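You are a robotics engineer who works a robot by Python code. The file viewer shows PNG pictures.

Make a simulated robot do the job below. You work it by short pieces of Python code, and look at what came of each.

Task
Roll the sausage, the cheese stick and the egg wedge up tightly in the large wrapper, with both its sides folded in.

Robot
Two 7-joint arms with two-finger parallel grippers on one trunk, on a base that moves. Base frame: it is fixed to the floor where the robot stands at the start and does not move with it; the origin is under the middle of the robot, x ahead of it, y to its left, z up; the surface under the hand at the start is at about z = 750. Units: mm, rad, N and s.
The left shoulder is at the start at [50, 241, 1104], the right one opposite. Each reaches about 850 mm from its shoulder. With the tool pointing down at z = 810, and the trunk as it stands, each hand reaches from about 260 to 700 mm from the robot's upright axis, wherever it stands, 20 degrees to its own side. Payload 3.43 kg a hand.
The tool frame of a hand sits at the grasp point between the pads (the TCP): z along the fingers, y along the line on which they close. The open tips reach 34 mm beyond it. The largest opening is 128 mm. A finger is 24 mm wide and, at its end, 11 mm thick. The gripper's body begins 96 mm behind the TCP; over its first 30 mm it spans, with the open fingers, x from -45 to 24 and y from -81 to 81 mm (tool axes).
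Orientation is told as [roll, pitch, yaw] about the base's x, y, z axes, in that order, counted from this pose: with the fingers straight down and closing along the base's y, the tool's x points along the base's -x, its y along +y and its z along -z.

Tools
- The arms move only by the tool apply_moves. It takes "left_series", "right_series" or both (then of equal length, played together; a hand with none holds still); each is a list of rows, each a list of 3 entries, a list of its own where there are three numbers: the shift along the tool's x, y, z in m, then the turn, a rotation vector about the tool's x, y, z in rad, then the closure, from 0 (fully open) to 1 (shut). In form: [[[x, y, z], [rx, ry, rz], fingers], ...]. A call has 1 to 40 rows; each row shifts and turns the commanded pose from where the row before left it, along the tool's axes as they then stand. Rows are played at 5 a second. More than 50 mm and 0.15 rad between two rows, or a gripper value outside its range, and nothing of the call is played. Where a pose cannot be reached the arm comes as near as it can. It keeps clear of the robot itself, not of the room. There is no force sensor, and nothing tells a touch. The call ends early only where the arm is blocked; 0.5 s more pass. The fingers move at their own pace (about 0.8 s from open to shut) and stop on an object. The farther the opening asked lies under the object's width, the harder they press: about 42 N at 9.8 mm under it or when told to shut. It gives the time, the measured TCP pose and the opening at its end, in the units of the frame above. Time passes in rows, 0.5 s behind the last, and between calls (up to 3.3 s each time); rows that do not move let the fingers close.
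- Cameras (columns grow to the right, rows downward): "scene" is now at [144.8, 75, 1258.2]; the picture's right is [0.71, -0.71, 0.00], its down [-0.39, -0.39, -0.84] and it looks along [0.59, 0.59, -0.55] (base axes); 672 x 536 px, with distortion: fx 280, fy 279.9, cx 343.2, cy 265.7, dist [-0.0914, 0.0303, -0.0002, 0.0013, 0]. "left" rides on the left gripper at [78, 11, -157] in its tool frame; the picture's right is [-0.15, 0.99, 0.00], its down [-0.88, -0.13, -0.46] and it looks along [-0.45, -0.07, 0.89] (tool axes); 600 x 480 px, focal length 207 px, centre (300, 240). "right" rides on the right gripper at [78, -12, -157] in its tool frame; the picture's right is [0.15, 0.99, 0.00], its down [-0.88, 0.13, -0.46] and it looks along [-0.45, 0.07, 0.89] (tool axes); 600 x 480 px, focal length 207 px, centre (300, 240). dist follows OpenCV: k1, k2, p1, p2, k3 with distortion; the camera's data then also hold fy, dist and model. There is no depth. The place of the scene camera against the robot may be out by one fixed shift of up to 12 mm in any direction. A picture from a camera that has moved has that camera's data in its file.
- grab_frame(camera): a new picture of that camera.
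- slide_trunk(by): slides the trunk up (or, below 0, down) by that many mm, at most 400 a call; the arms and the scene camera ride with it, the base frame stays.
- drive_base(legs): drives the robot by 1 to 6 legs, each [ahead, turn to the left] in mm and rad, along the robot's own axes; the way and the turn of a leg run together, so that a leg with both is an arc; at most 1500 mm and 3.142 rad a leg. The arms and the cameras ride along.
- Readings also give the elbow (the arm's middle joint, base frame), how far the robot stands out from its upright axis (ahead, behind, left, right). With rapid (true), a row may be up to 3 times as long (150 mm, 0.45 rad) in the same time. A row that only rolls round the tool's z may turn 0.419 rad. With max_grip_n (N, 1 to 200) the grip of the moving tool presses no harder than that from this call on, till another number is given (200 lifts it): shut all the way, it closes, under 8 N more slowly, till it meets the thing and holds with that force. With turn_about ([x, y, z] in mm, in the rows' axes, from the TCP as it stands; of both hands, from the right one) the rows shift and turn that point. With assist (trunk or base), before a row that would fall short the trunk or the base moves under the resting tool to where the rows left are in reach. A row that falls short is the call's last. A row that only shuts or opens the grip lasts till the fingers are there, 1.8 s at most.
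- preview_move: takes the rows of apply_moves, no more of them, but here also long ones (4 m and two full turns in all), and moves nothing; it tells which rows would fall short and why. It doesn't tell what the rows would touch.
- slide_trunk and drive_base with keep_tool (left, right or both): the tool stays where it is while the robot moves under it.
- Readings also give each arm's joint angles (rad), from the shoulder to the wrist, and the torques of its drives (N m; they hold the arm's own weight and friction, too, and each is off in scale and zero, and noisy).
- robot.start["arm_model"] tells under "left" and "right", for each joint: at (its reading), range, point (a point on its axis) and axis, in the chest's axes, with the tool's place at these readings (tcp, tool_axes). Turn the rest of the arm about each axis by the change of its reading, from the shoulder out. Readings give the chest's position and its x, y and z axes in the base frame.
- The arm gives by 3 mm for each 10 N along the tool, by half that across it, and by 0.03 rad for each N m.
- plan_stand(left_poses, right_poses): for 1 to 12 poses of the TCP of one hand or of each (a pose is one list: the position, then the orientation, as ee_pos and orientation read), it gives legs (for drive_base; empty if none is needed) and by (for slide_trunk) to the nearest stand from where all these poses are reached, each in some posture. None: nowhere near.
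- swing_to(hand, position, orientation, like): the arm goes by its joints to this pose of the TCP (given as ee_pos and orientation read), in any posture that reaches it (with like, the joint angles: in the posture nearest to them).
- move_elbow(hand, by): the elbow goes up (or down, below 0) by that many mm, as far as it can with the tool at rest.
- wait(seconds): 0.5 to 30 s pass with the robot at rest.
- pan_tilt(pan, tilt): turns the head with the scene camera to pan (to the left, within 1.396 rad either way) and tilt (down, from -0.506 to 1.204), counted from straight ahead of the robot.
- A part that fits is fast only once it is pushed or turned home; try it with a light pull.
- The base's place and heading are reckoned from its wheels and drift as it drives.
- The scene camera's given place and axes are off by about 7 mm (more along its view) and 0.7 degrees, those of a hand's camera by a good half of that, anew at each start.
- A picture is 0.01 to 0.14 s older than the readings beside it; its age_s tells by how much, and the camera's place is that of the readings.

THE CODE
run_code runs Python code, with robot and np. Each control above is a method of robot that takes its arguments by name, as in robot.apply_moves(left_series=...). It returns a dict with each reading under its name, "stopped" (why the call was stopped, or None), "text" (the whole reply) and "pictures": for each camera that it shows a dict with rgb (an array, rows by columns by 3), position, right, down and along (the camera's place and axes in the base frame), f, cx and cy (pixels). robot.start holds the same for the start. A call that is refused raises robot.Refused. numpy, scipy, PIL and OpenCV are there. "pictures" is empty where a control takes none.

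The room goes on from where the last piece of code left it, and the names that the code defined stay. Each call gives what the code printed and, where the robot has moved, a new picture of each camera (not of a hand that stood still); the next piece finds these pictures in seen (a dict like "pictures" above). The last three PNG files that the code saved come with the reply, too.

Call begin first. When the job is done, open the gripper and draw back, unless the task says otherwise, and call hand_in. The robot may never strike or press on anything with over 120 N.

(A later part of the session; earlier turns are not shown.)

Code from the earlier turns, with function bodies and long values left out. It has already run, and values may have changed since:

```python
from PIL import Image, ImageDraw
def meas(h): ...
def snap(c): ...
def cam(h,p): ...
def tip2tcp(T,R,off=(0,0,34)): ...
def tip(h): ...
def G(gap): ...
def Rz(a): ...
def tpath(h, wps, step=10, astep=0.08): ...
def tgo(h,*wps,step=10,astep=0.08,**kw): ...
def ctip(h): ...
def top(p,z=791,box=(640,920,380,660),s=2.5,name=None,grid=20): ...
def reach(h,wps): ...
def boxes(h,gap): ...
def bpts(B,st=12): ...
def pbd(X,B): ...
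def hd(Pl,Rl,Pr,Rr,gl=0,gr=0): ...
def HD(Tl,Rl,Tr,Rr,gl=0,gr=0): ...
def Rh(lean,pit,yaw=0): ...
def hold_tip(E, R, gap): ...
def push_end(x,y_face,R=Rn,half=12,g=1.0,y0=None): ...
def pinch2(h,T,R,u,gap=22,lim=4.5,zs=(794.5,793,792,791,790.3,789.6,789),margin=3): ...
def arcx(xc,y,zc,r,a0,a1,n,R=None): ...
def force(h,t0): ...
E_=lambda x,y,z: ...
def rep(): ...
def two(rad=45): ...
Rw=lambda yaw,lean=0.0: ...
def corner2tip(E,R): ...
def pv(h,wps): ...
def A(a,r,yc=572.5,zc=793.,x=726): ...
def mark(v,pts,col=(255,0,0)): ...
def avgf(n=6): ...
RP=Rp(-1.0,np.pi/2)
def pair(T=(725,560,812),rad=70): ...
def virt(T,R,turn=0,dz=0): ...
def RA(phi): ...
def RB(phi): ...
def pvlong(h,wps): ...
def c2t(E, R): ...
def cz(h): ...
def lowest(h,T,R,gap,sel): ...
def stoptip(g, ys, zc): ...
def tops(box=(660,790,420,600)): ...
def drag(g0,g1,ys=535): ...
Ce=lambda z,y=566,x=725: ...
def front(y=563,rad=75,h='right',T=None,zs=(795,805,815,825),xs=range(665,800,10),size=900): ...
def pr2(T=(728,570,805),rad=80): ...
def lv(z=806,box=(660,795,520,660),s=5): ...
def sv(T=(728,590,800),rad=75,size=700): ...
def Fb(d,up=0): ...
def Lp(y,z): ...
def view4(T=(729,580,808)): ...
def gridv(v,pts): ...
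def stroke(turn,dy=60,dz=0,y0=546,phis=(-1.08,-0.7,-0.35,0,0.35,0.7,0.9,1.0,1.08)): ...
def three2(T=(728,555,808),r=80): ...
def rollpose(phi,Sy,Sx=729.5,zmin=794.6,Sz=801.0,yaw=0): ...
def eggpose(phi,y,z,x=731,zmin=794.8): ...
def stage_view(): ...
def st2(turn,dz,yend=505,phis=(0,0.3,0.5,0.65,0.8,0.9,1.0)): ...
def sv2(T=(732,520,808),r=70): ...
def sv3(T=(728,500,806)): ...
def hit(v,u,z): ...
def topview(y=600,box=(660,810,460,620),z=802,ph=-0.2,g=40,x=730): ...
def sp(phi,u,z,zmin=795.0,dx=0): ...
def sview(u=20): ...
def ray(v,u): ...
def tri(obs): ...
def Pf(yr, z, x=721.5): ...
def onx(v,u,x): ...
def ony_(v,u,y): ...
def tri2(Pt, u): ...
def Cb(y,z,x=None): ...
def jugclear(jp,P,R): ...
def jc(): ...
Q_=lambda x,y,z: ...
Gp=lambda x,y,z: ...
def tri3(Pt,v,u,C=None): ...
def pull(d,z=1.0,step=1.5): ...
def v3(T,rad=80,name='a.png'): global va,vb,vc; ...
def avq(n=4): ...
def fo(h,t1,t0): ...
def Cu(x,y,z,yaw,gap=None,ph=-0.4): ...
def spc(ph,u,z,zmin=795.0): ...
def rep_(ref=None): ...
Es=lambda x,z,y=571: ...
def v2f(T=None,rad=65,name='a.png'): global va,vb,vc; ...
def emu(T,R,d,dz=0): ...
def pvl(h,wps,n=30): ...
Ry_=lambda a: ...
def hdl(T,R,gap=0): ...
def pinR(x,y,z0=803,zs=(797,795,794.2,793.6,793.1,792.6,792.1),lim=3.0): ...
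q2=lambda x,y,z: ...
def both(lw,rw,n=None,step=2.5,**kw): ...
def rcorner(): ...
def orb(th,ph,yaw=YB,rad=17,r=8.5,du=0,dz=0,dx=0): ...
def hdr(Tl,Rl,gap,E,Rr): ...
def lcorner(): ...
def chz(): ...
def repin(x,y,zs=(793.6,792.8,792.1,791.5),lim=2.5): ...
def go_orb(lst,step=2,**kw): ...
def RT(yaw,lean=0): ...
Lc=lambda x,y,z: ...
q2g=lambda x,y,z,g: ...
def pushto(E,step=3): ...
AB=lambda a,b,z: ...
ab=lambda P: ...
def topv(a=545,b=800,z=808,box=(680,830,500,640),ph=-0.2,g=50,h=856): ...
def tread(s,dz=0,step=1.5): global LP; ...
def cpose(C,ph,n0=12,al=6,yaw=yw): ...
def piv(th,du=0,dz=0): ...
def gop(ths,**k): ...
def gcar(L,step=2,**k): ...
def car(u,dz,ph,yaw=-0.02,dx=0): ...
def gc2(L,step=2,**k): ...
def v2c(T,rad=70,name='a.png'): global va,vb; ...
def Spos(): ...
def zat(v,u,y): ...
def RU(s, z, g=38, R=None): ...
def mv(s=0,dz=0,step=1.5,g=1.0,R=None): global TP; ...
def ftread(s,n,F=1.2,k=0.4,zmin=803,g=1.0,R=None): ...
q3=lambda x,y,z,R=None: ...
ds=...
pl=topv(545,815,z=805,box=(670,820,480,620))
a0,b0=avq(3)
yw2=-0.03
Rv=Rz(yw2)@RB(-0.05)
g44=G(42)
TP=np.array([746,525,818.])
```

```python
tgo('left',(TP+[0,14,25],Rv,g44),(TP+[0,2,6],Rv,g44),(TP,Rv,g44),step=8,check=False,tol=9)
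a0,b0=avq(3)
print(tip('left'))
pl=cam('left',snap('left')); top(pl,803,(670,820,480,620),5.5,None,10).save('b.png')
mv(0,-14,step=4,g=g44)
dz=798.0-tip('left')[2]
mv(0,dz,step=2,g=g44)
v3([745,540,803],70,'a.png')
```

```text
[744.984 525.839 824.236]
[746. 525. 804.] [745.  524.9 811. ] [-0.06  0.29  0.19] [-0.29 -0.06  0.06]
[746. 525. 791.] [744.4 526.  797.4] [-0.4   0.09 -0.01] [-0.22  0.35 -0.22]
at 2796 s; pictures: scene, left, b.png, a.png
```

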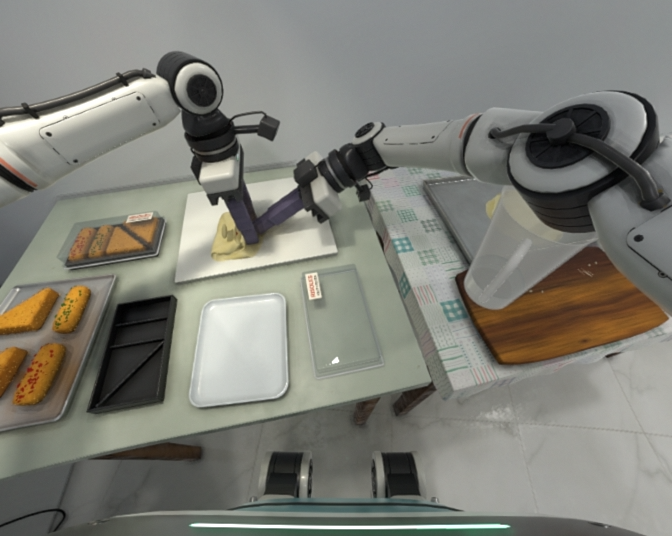

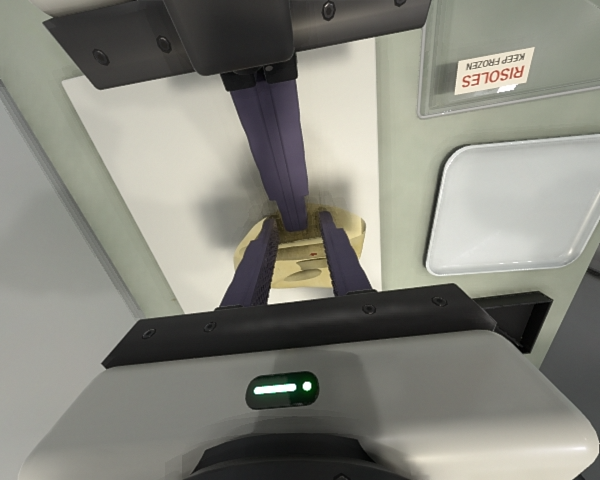

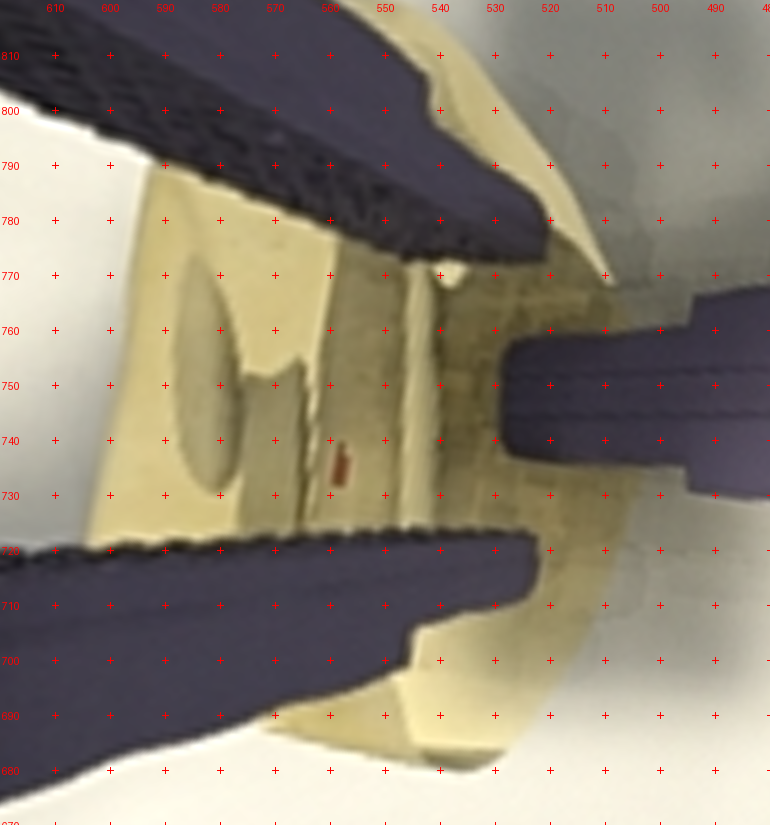

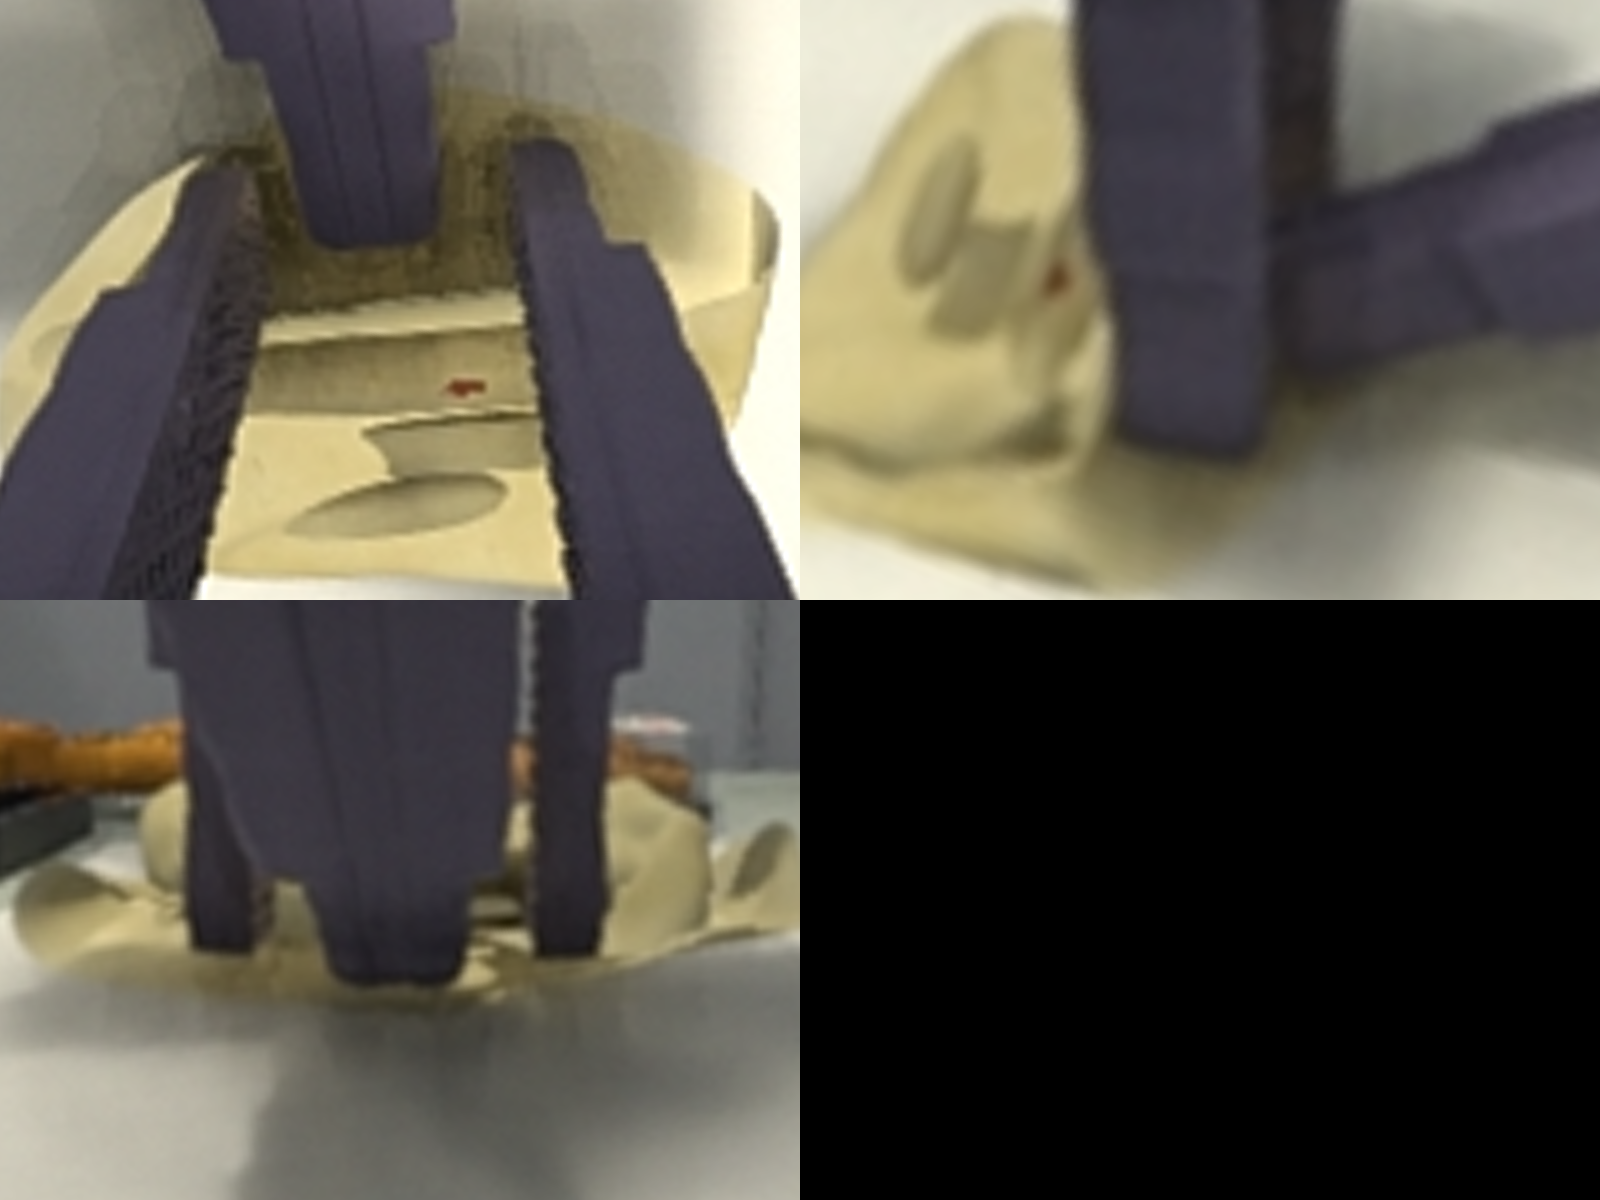

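```python
g36=G(34)
mv(5,0,step=2,g=g44)
mv(5,0,step=2,g=g36)
for i in range(9):
    f=mv(3,0,step=1.5,g=g36)
    if f[1]>1.2: break
a1,b1=avq(3); print(fo('left',a1,a0),fo('right',b1,b0),rcorner())
v3([745,565,803],70,'a.png')
pl=cam('left',snap('left')); top(pl,804,(670,820,495,635),5.5,None,10).save('b.png')
```

```text
[746.1 530.  791. ] [745.2 531.  797.3] [-0.27  0.11  0.21] [-0.41 -0.52  0.17]
[746.3 535.  791. ] [745.7 536.  796.4] [-0.19 -0.22 -0.31] [ 0.33  0.35 -0.54]
[746.4 538.  791. ] [746.2 539.  796.6] [-0.18 -0.16 -0.45] [ 0.13  0.06 -0.37]
[746.5 541.  791. ] [745.6 541.3 795.6] [-0.2   0.18 -0.59] [-0.15  0.61 -0.07]
[746.6 544.  791. ] [744.  545.  796.2] [-0.38  0.12 -1.02] [-0.18 -0.09 -0.15]
[746.7 547.  791. ] [744.9 547.6 794.9] [-0.14  0.83 -1.56] [-0.46 -0.59 -0.1 ]
[746.7 550.  791. ] [745.8 550.5 795.7] [ 0.03  1.37 -1.85] [ 0.33 -0.64 -0.01]
[ 0.1   0.99 -2.23] [-0.22 -0.68  0.08] [745.  513.4 792.7]
at 2808 s; pictures: scene, left, a.png, b.png
```

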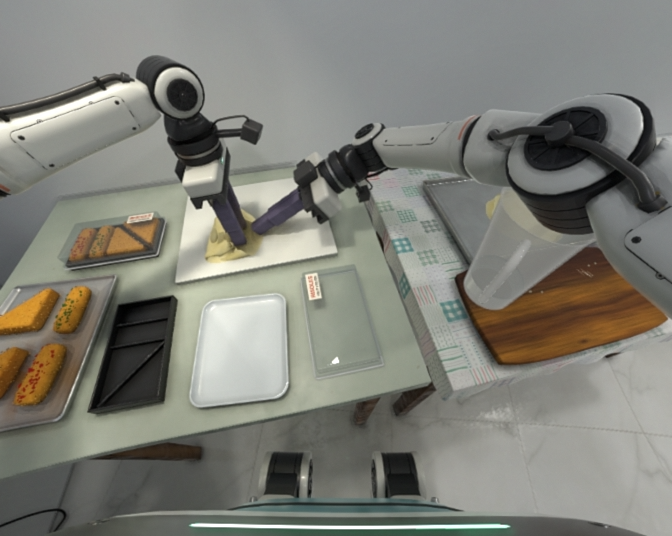

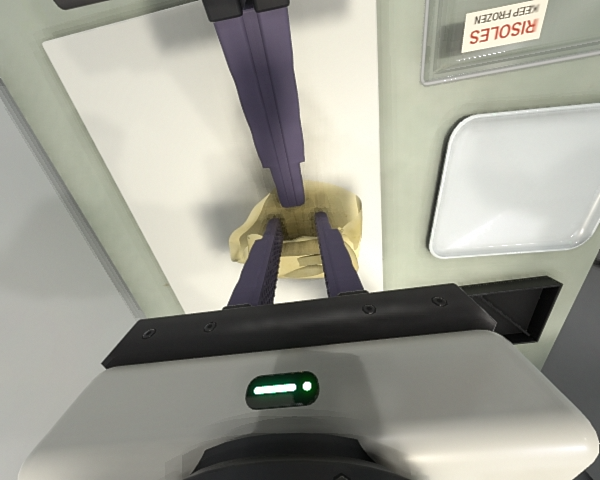

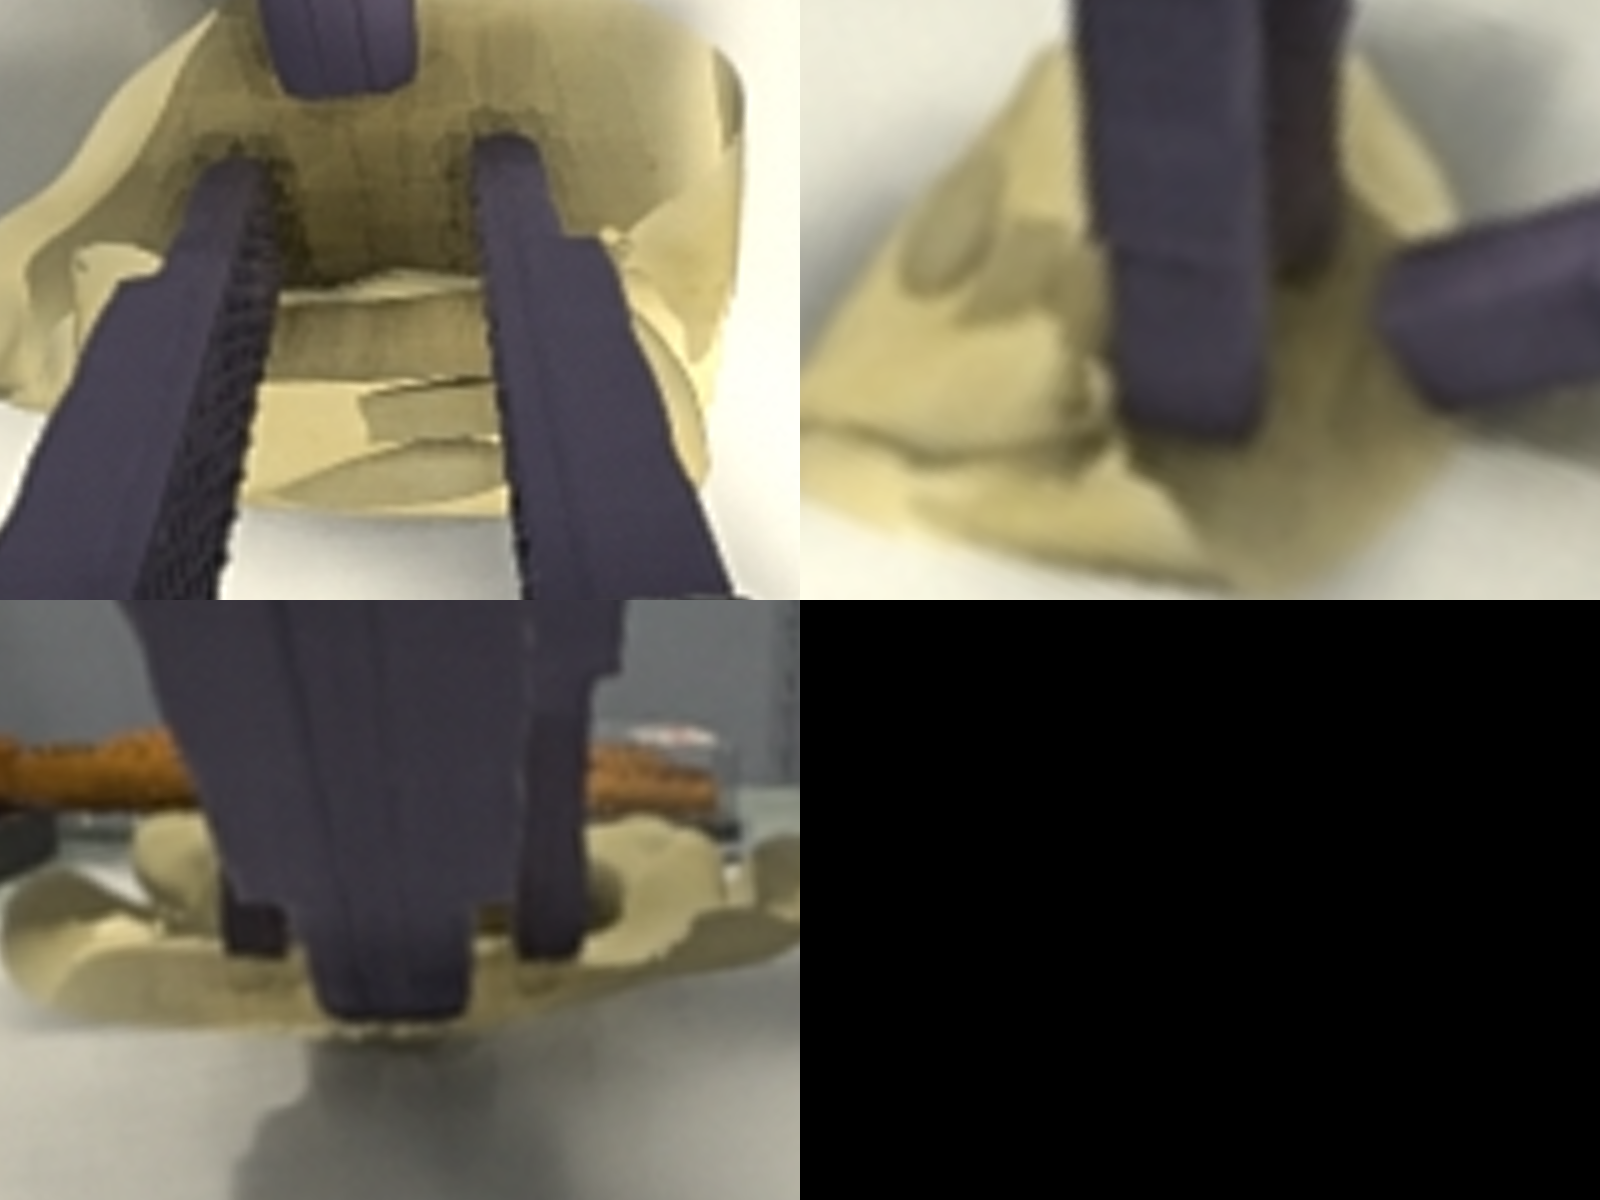

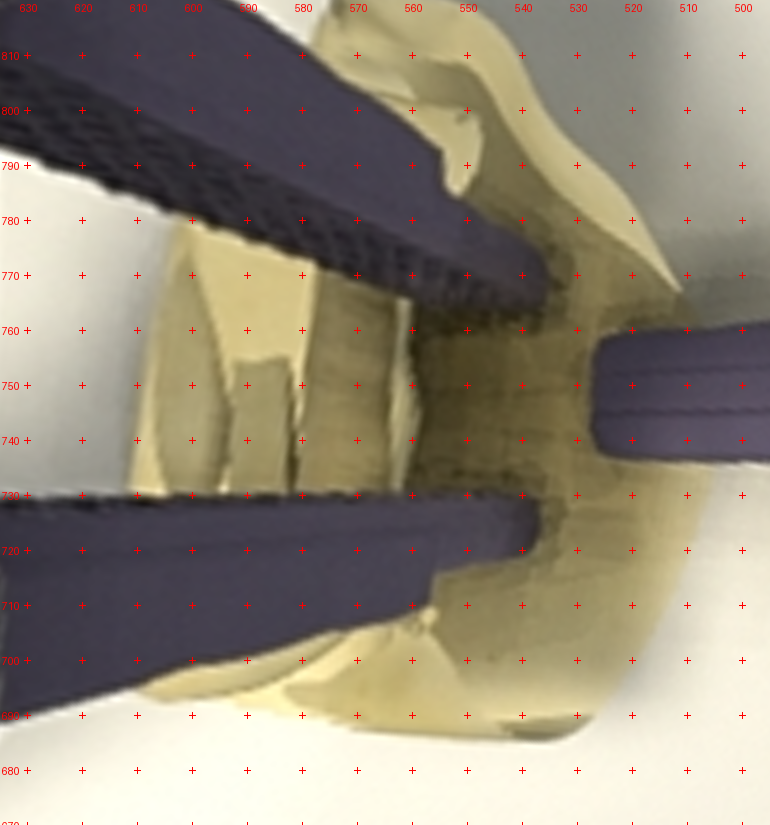

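```python
mv(0,1.8,g=g36)
for i in range(4):
    f=mv(2,0,step=1.0,g=g36)
    a1,b1=avq(2); fr=fo('right',b1,b0); print('   ',fo('left',a1,a0),fr)
    if fr[1]<-1.6: break
v3([745,570,803],70,'a.png')
pl=cam('left',snap('left')); top(pl,804,(670,820,495,635),5.5,None,10).save('b.png')
```

```text
[746.7 550.  792.8] [745.6 550.2 796.9] [-0.05  0.24 -0.36] [ 0.34 -0.34 -0.09]
[746.8 552.  792.8] [745.4 551.8 798.6] [-0.15  0.46 -0.49] [ 0.23 -0.06 -0.24]
    [-0.16  0.23 -0.71] [-0.35 -0.67 -0.14]
[746.9 554.  792.8] [745.2 554.5 796.5] [ 0.03  0.41 -0.65] [ 0.39  0.06 -0.57]
    [-0.24  0.15 -1.1 ] [ 0.06 -0.39 -0.43]
[746.9 556.  792.8] [746.4 556.3 796.3] [-0.21  0.27 -0.87] [-0.81 -1.18  0.73]
    [-0.19  0.45 -0.72] [-0.19 -0.73 -0.16]
[747.  558.  792.8] [745.5 558.2 798.4] [ 0.06  0.26 -1.26] [-0.16 -0.26 -0.15]
    [-0.12  0.43 -0.92] [-0.13 -0.56 -0.2 ]
at 2817 s; pictures: scene, left, a.png, b.png
```

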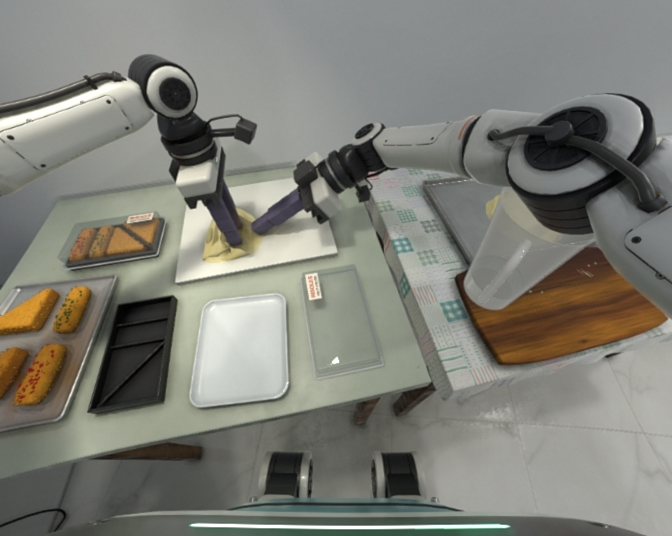

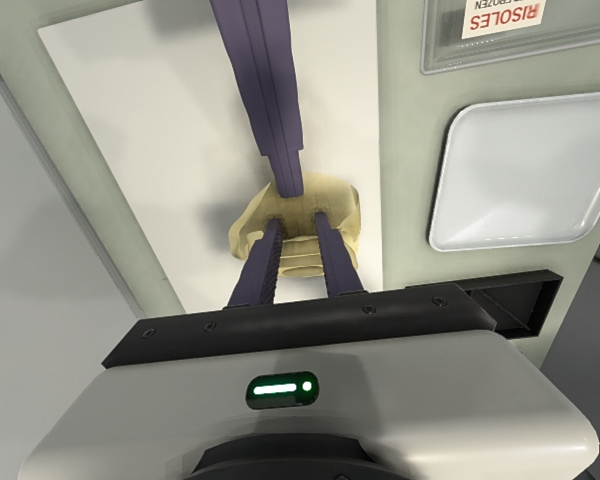

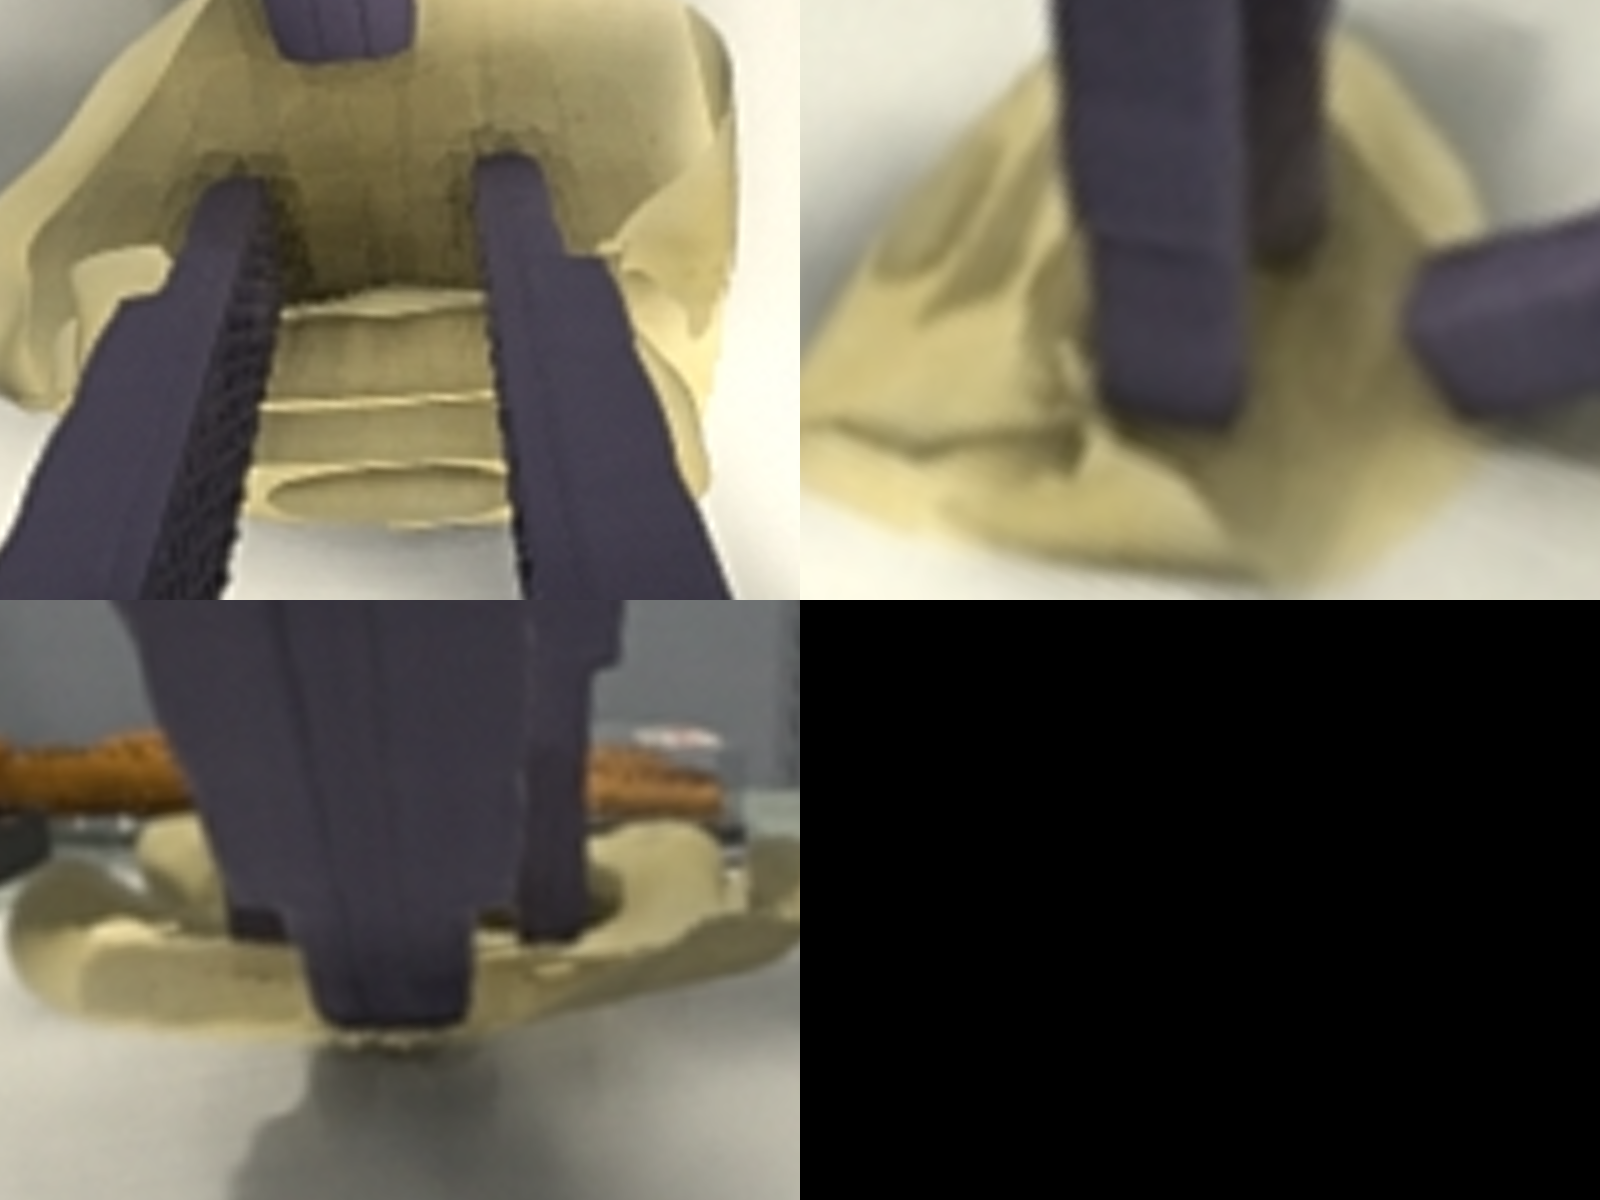

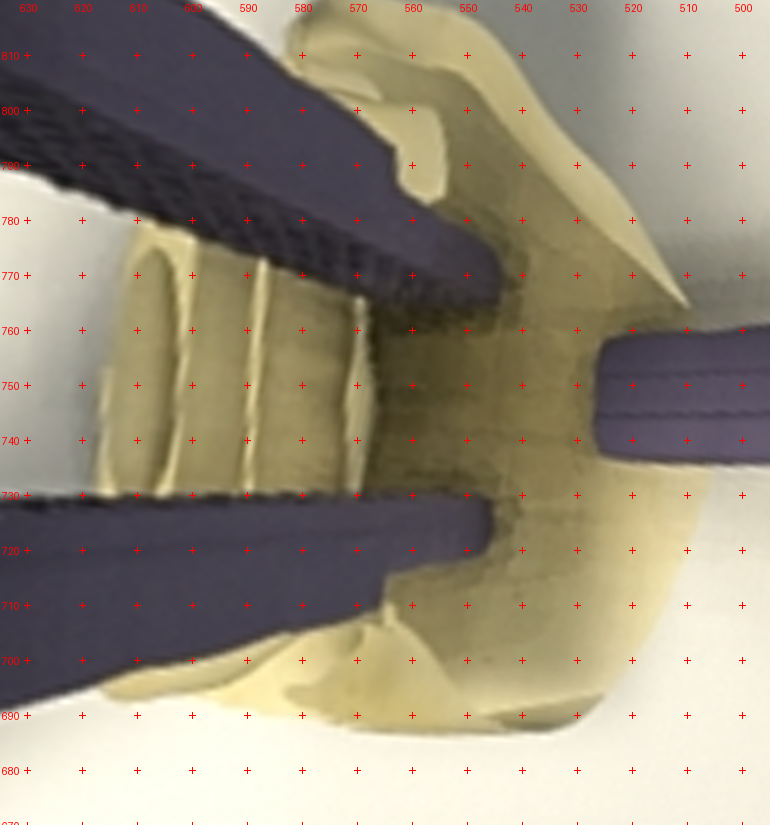

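```python
mv(-6,0,step=1.5,g=g36)
mv(-5,3,step=2,g=g36)
mv(0,30,step=5,g=g36)
def topw(x=746,y=640,z=804,box=(670,835,485,635),ph=-0.2,g=50,h=850,yaw=-0.03,name='b.png'):
    tgo('left',(np.array([x,y,h]),Rz(yaw)@RB(ph),G(g)),step=12,max_grip_n=200,tol=10)
    pl=cam('left',snap('left')); top(pl,z,box,5.5,None,10).save(name); print(np.round(pl['position'])); return pl
pl=topw(760,635)
v3([750,570,803],75,'a.png')
```

```text
[746.8 552.  792.8] [746.3 552.9 797.1] [-0.62  0.48 -0.2 ] [ 0.28 -0.1   0.3 ]
[746.7 547.  795.8] [746.2 547.9 799.5] [-0.43  0.33 -0.12] [ 0.36 -0.16 -0.4 ]
[746.7 547.  825.8] [745.  549.1 830.5] [ 0.3  -0.72 -1.33] [ 0.36 -0.39 -0.29]
[ 748.  595. 1062.]
at 2824 s; pictures: scene, left, b.png, a.png
```

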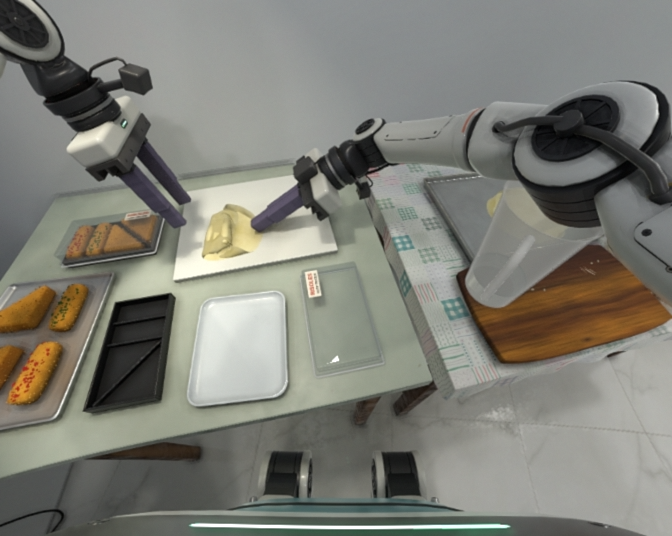

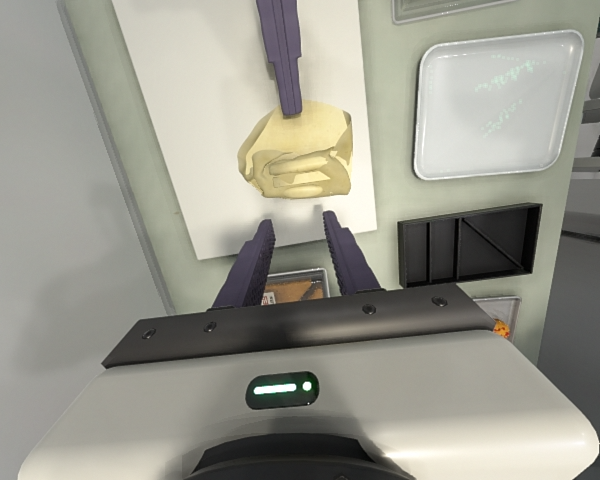

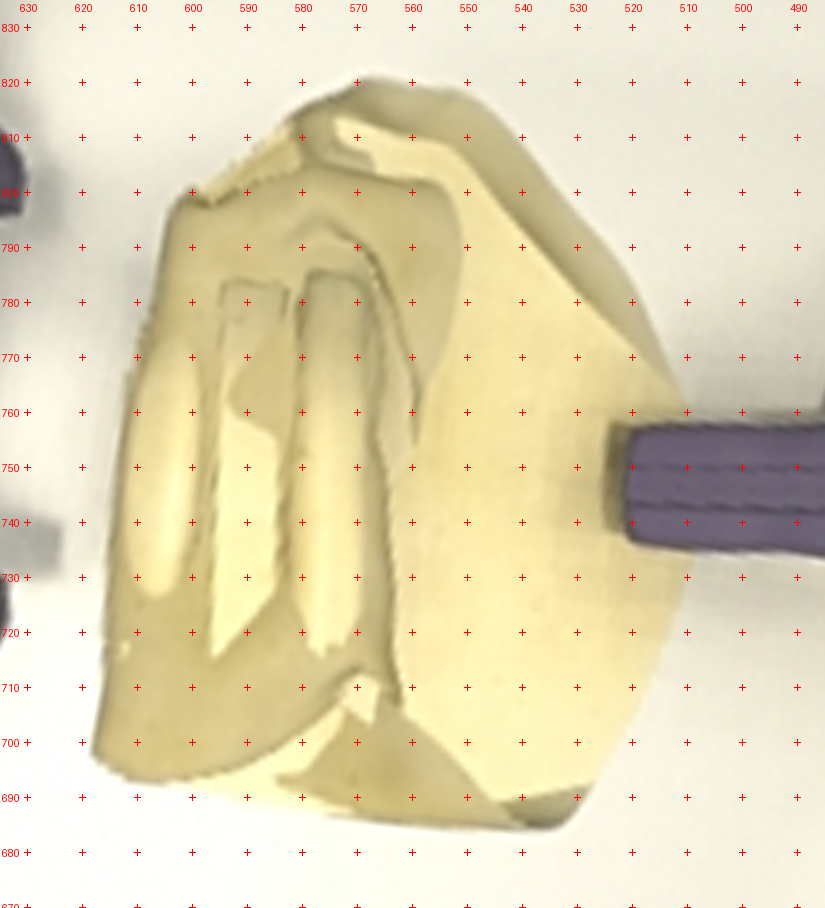

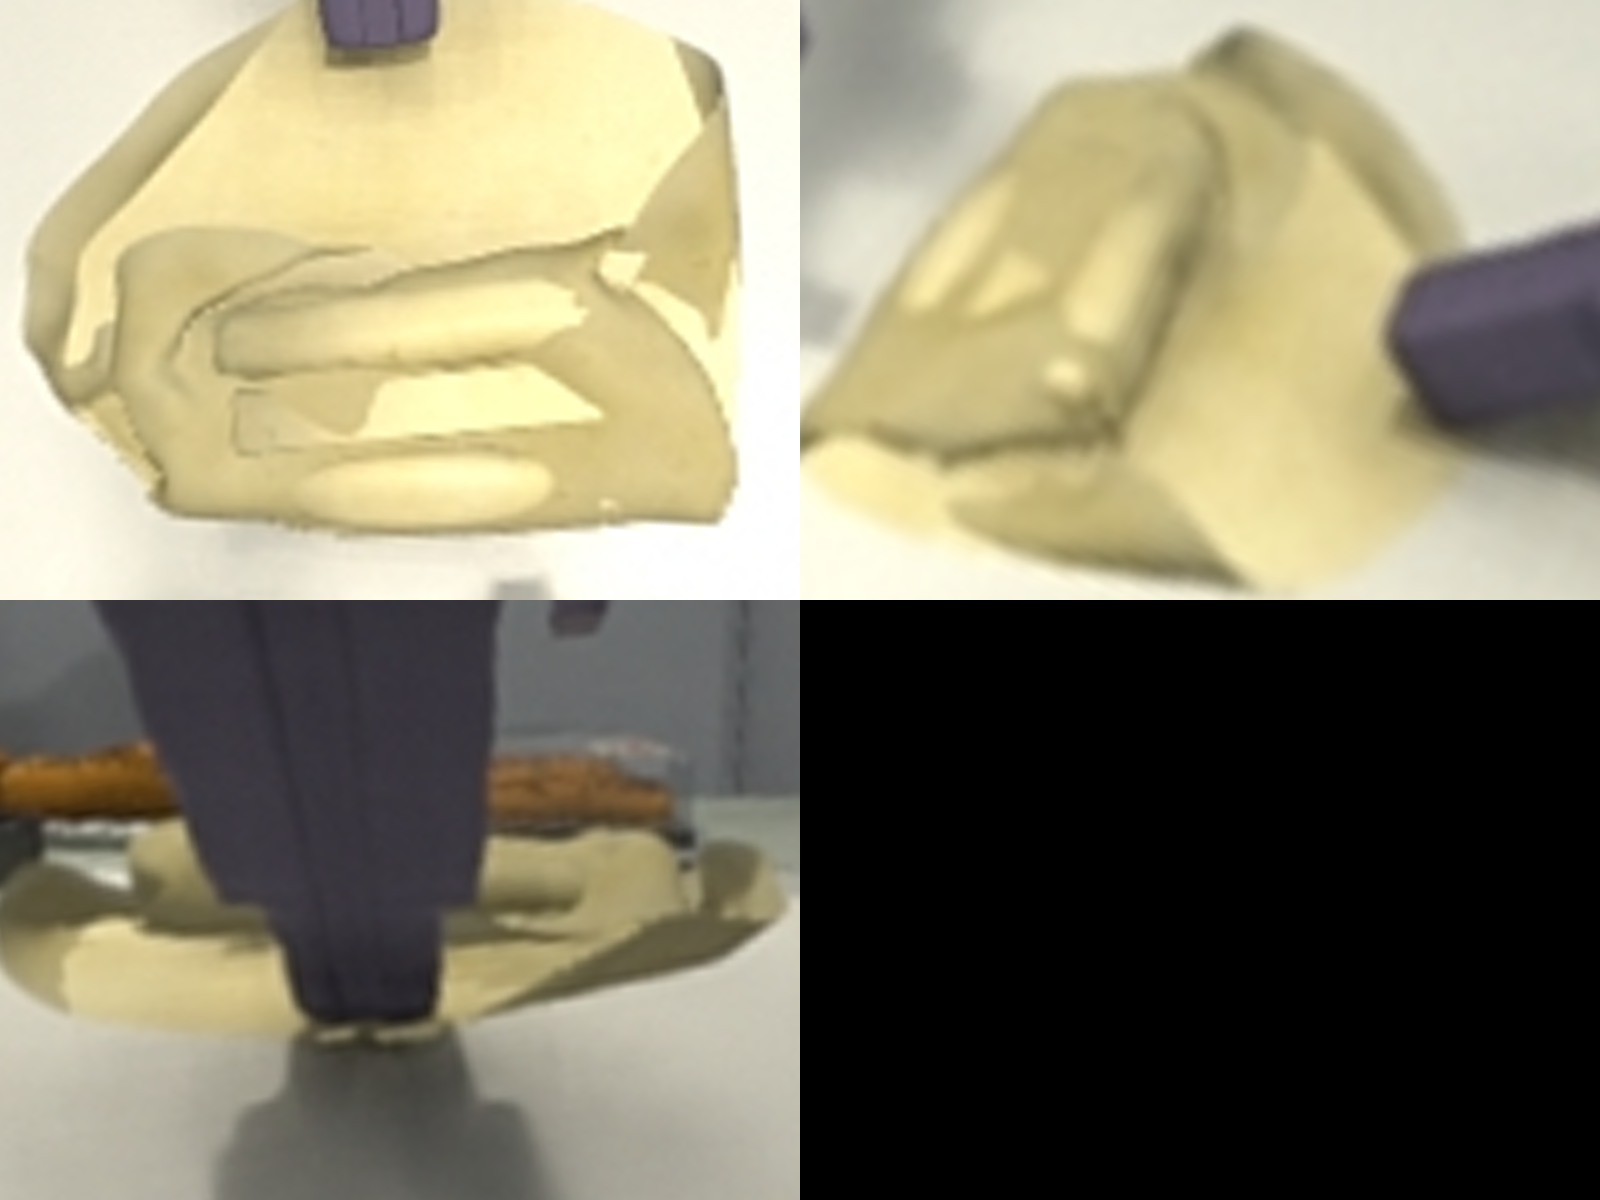

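```python
R4=Rz(-0.08)@RP
q4=lambda x,y,z,g:(corner2tip([x,y,z],R4),R4,G(g))
wp=[q3(744,514.5,802),q4(760,520,822,30),q4(791,542,826,70),q4(791,544,801,70)]
print(pvl('right',tpath('right',wp)))
```

```text
12 rows: right hand would fall short: row 9, 11 (row 9: the arm is stretched; short by 4.0 mm and 0.0 rad; the last pose is in reach with the trunk moved by -50.0 mm; with assist
at 2824 s; pictures: scene
```

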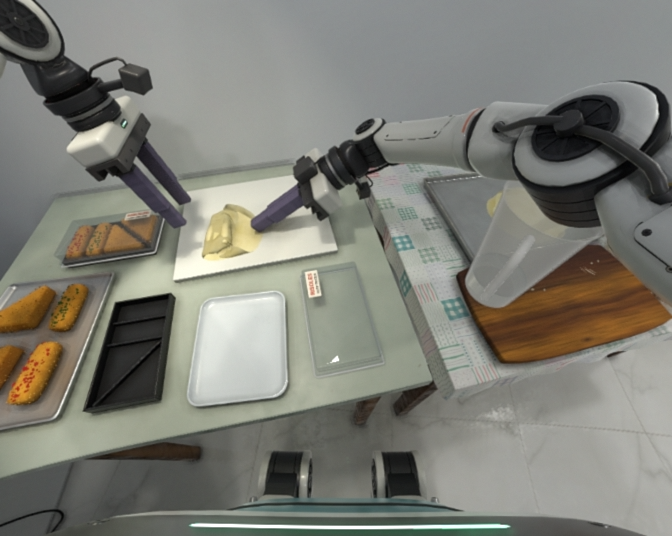

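```python
R4=Rz(-0.08)@RP
wp=[q3(744,514.5,802),q4(755,520,824,40),q4(772,546,828,108)]
print(pvl('right',tpath('right',wp+[q4(772,548,801,108)])))
tgo('right',*wp,step=6,check=False,max_grip_n=200)
print(rcorner(),jc())
pl=cam('left',snap('left')); top(pl,815,(670,850,485,635),5,None,10).save('b.png')
v3([775,555,803],80,'a.png')
```

```text
12 rows: every row is in reach
[772.9 544.7 825.1] ((67, 151), array([ 476.,  257., 1067.]), array([756., 326., 983.]))
at 2828 s; pictures: scene, right, b.png, a.png
```

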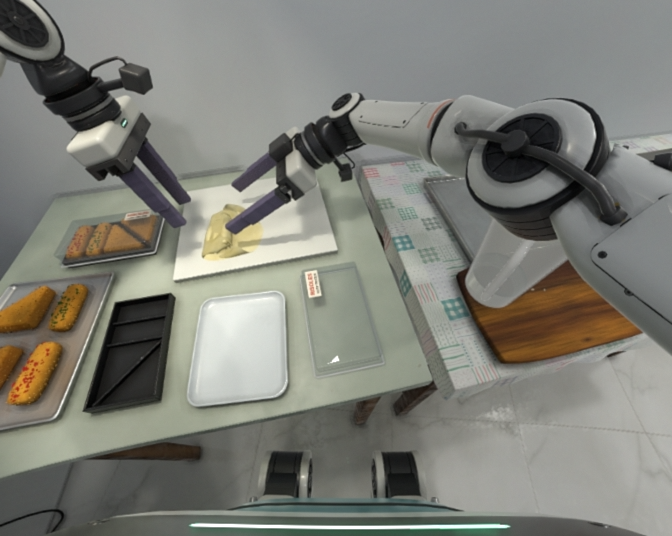

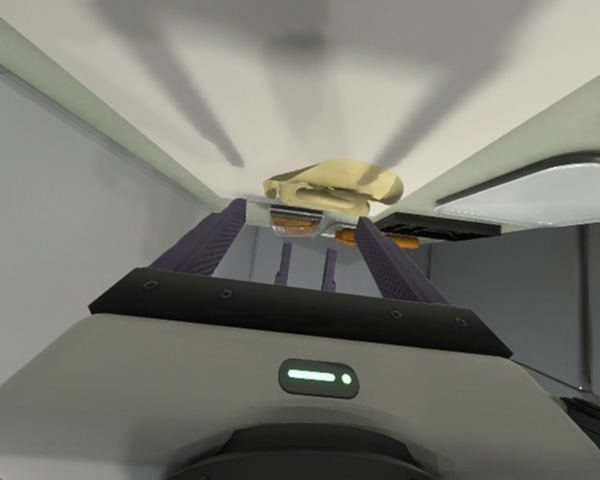

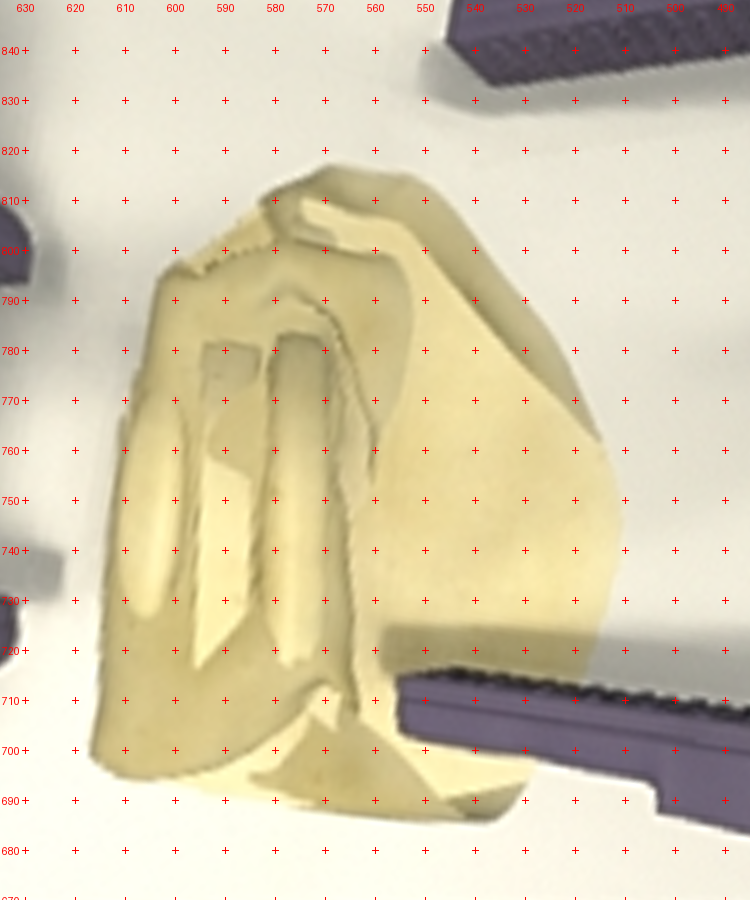

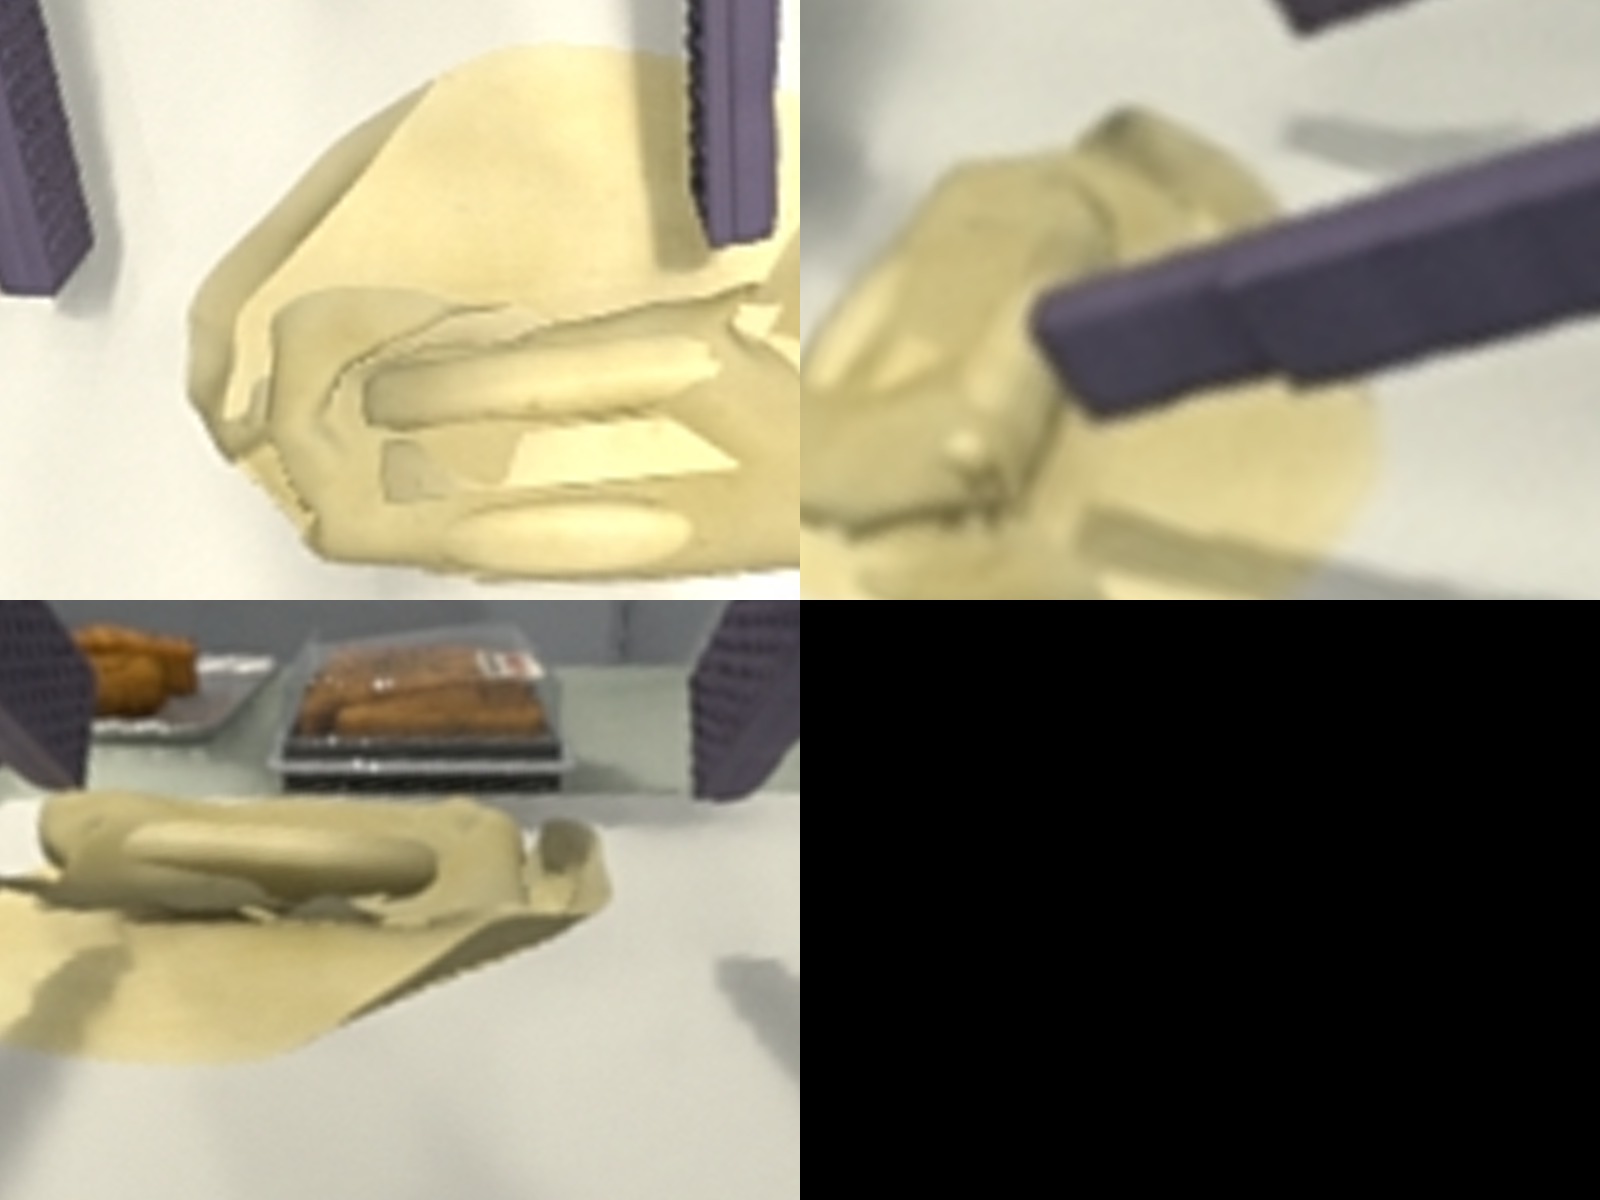

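```python
tgo('right',q4(772,552,801.5,108),step=4,check=False)
print(rcorner())
a0,b0=avq(2)
ims=[]
for x,y,g in [(772,552,84),(772,552,62)]:
    tgo('right',q4(x,y,801.5,g+12),q4(x,y,801.5,g+6),q4(x,y,801.5,g),step=3,check=False); robot.wait(seconds=0.5)
    pl=cam('left',snap('left')); ims.append(np.array(top(pl,804,(700,850,495,635),5,None,10)))
Image.fromarray(np.hstack(ims)).save('b.png')
v3([785,560,803],60,'a.png')
```

```text
OFF right [ 1.468 -2.744  7.132] 0.008
[773.4 549.1 808.5]
OFF right [ 1.568 -2.644  7.232] 0.008
OFF right [ 1.568 -2.644  7.232] 0.008
at 2833 s; pictures: scene, right, b.png, a.png
```

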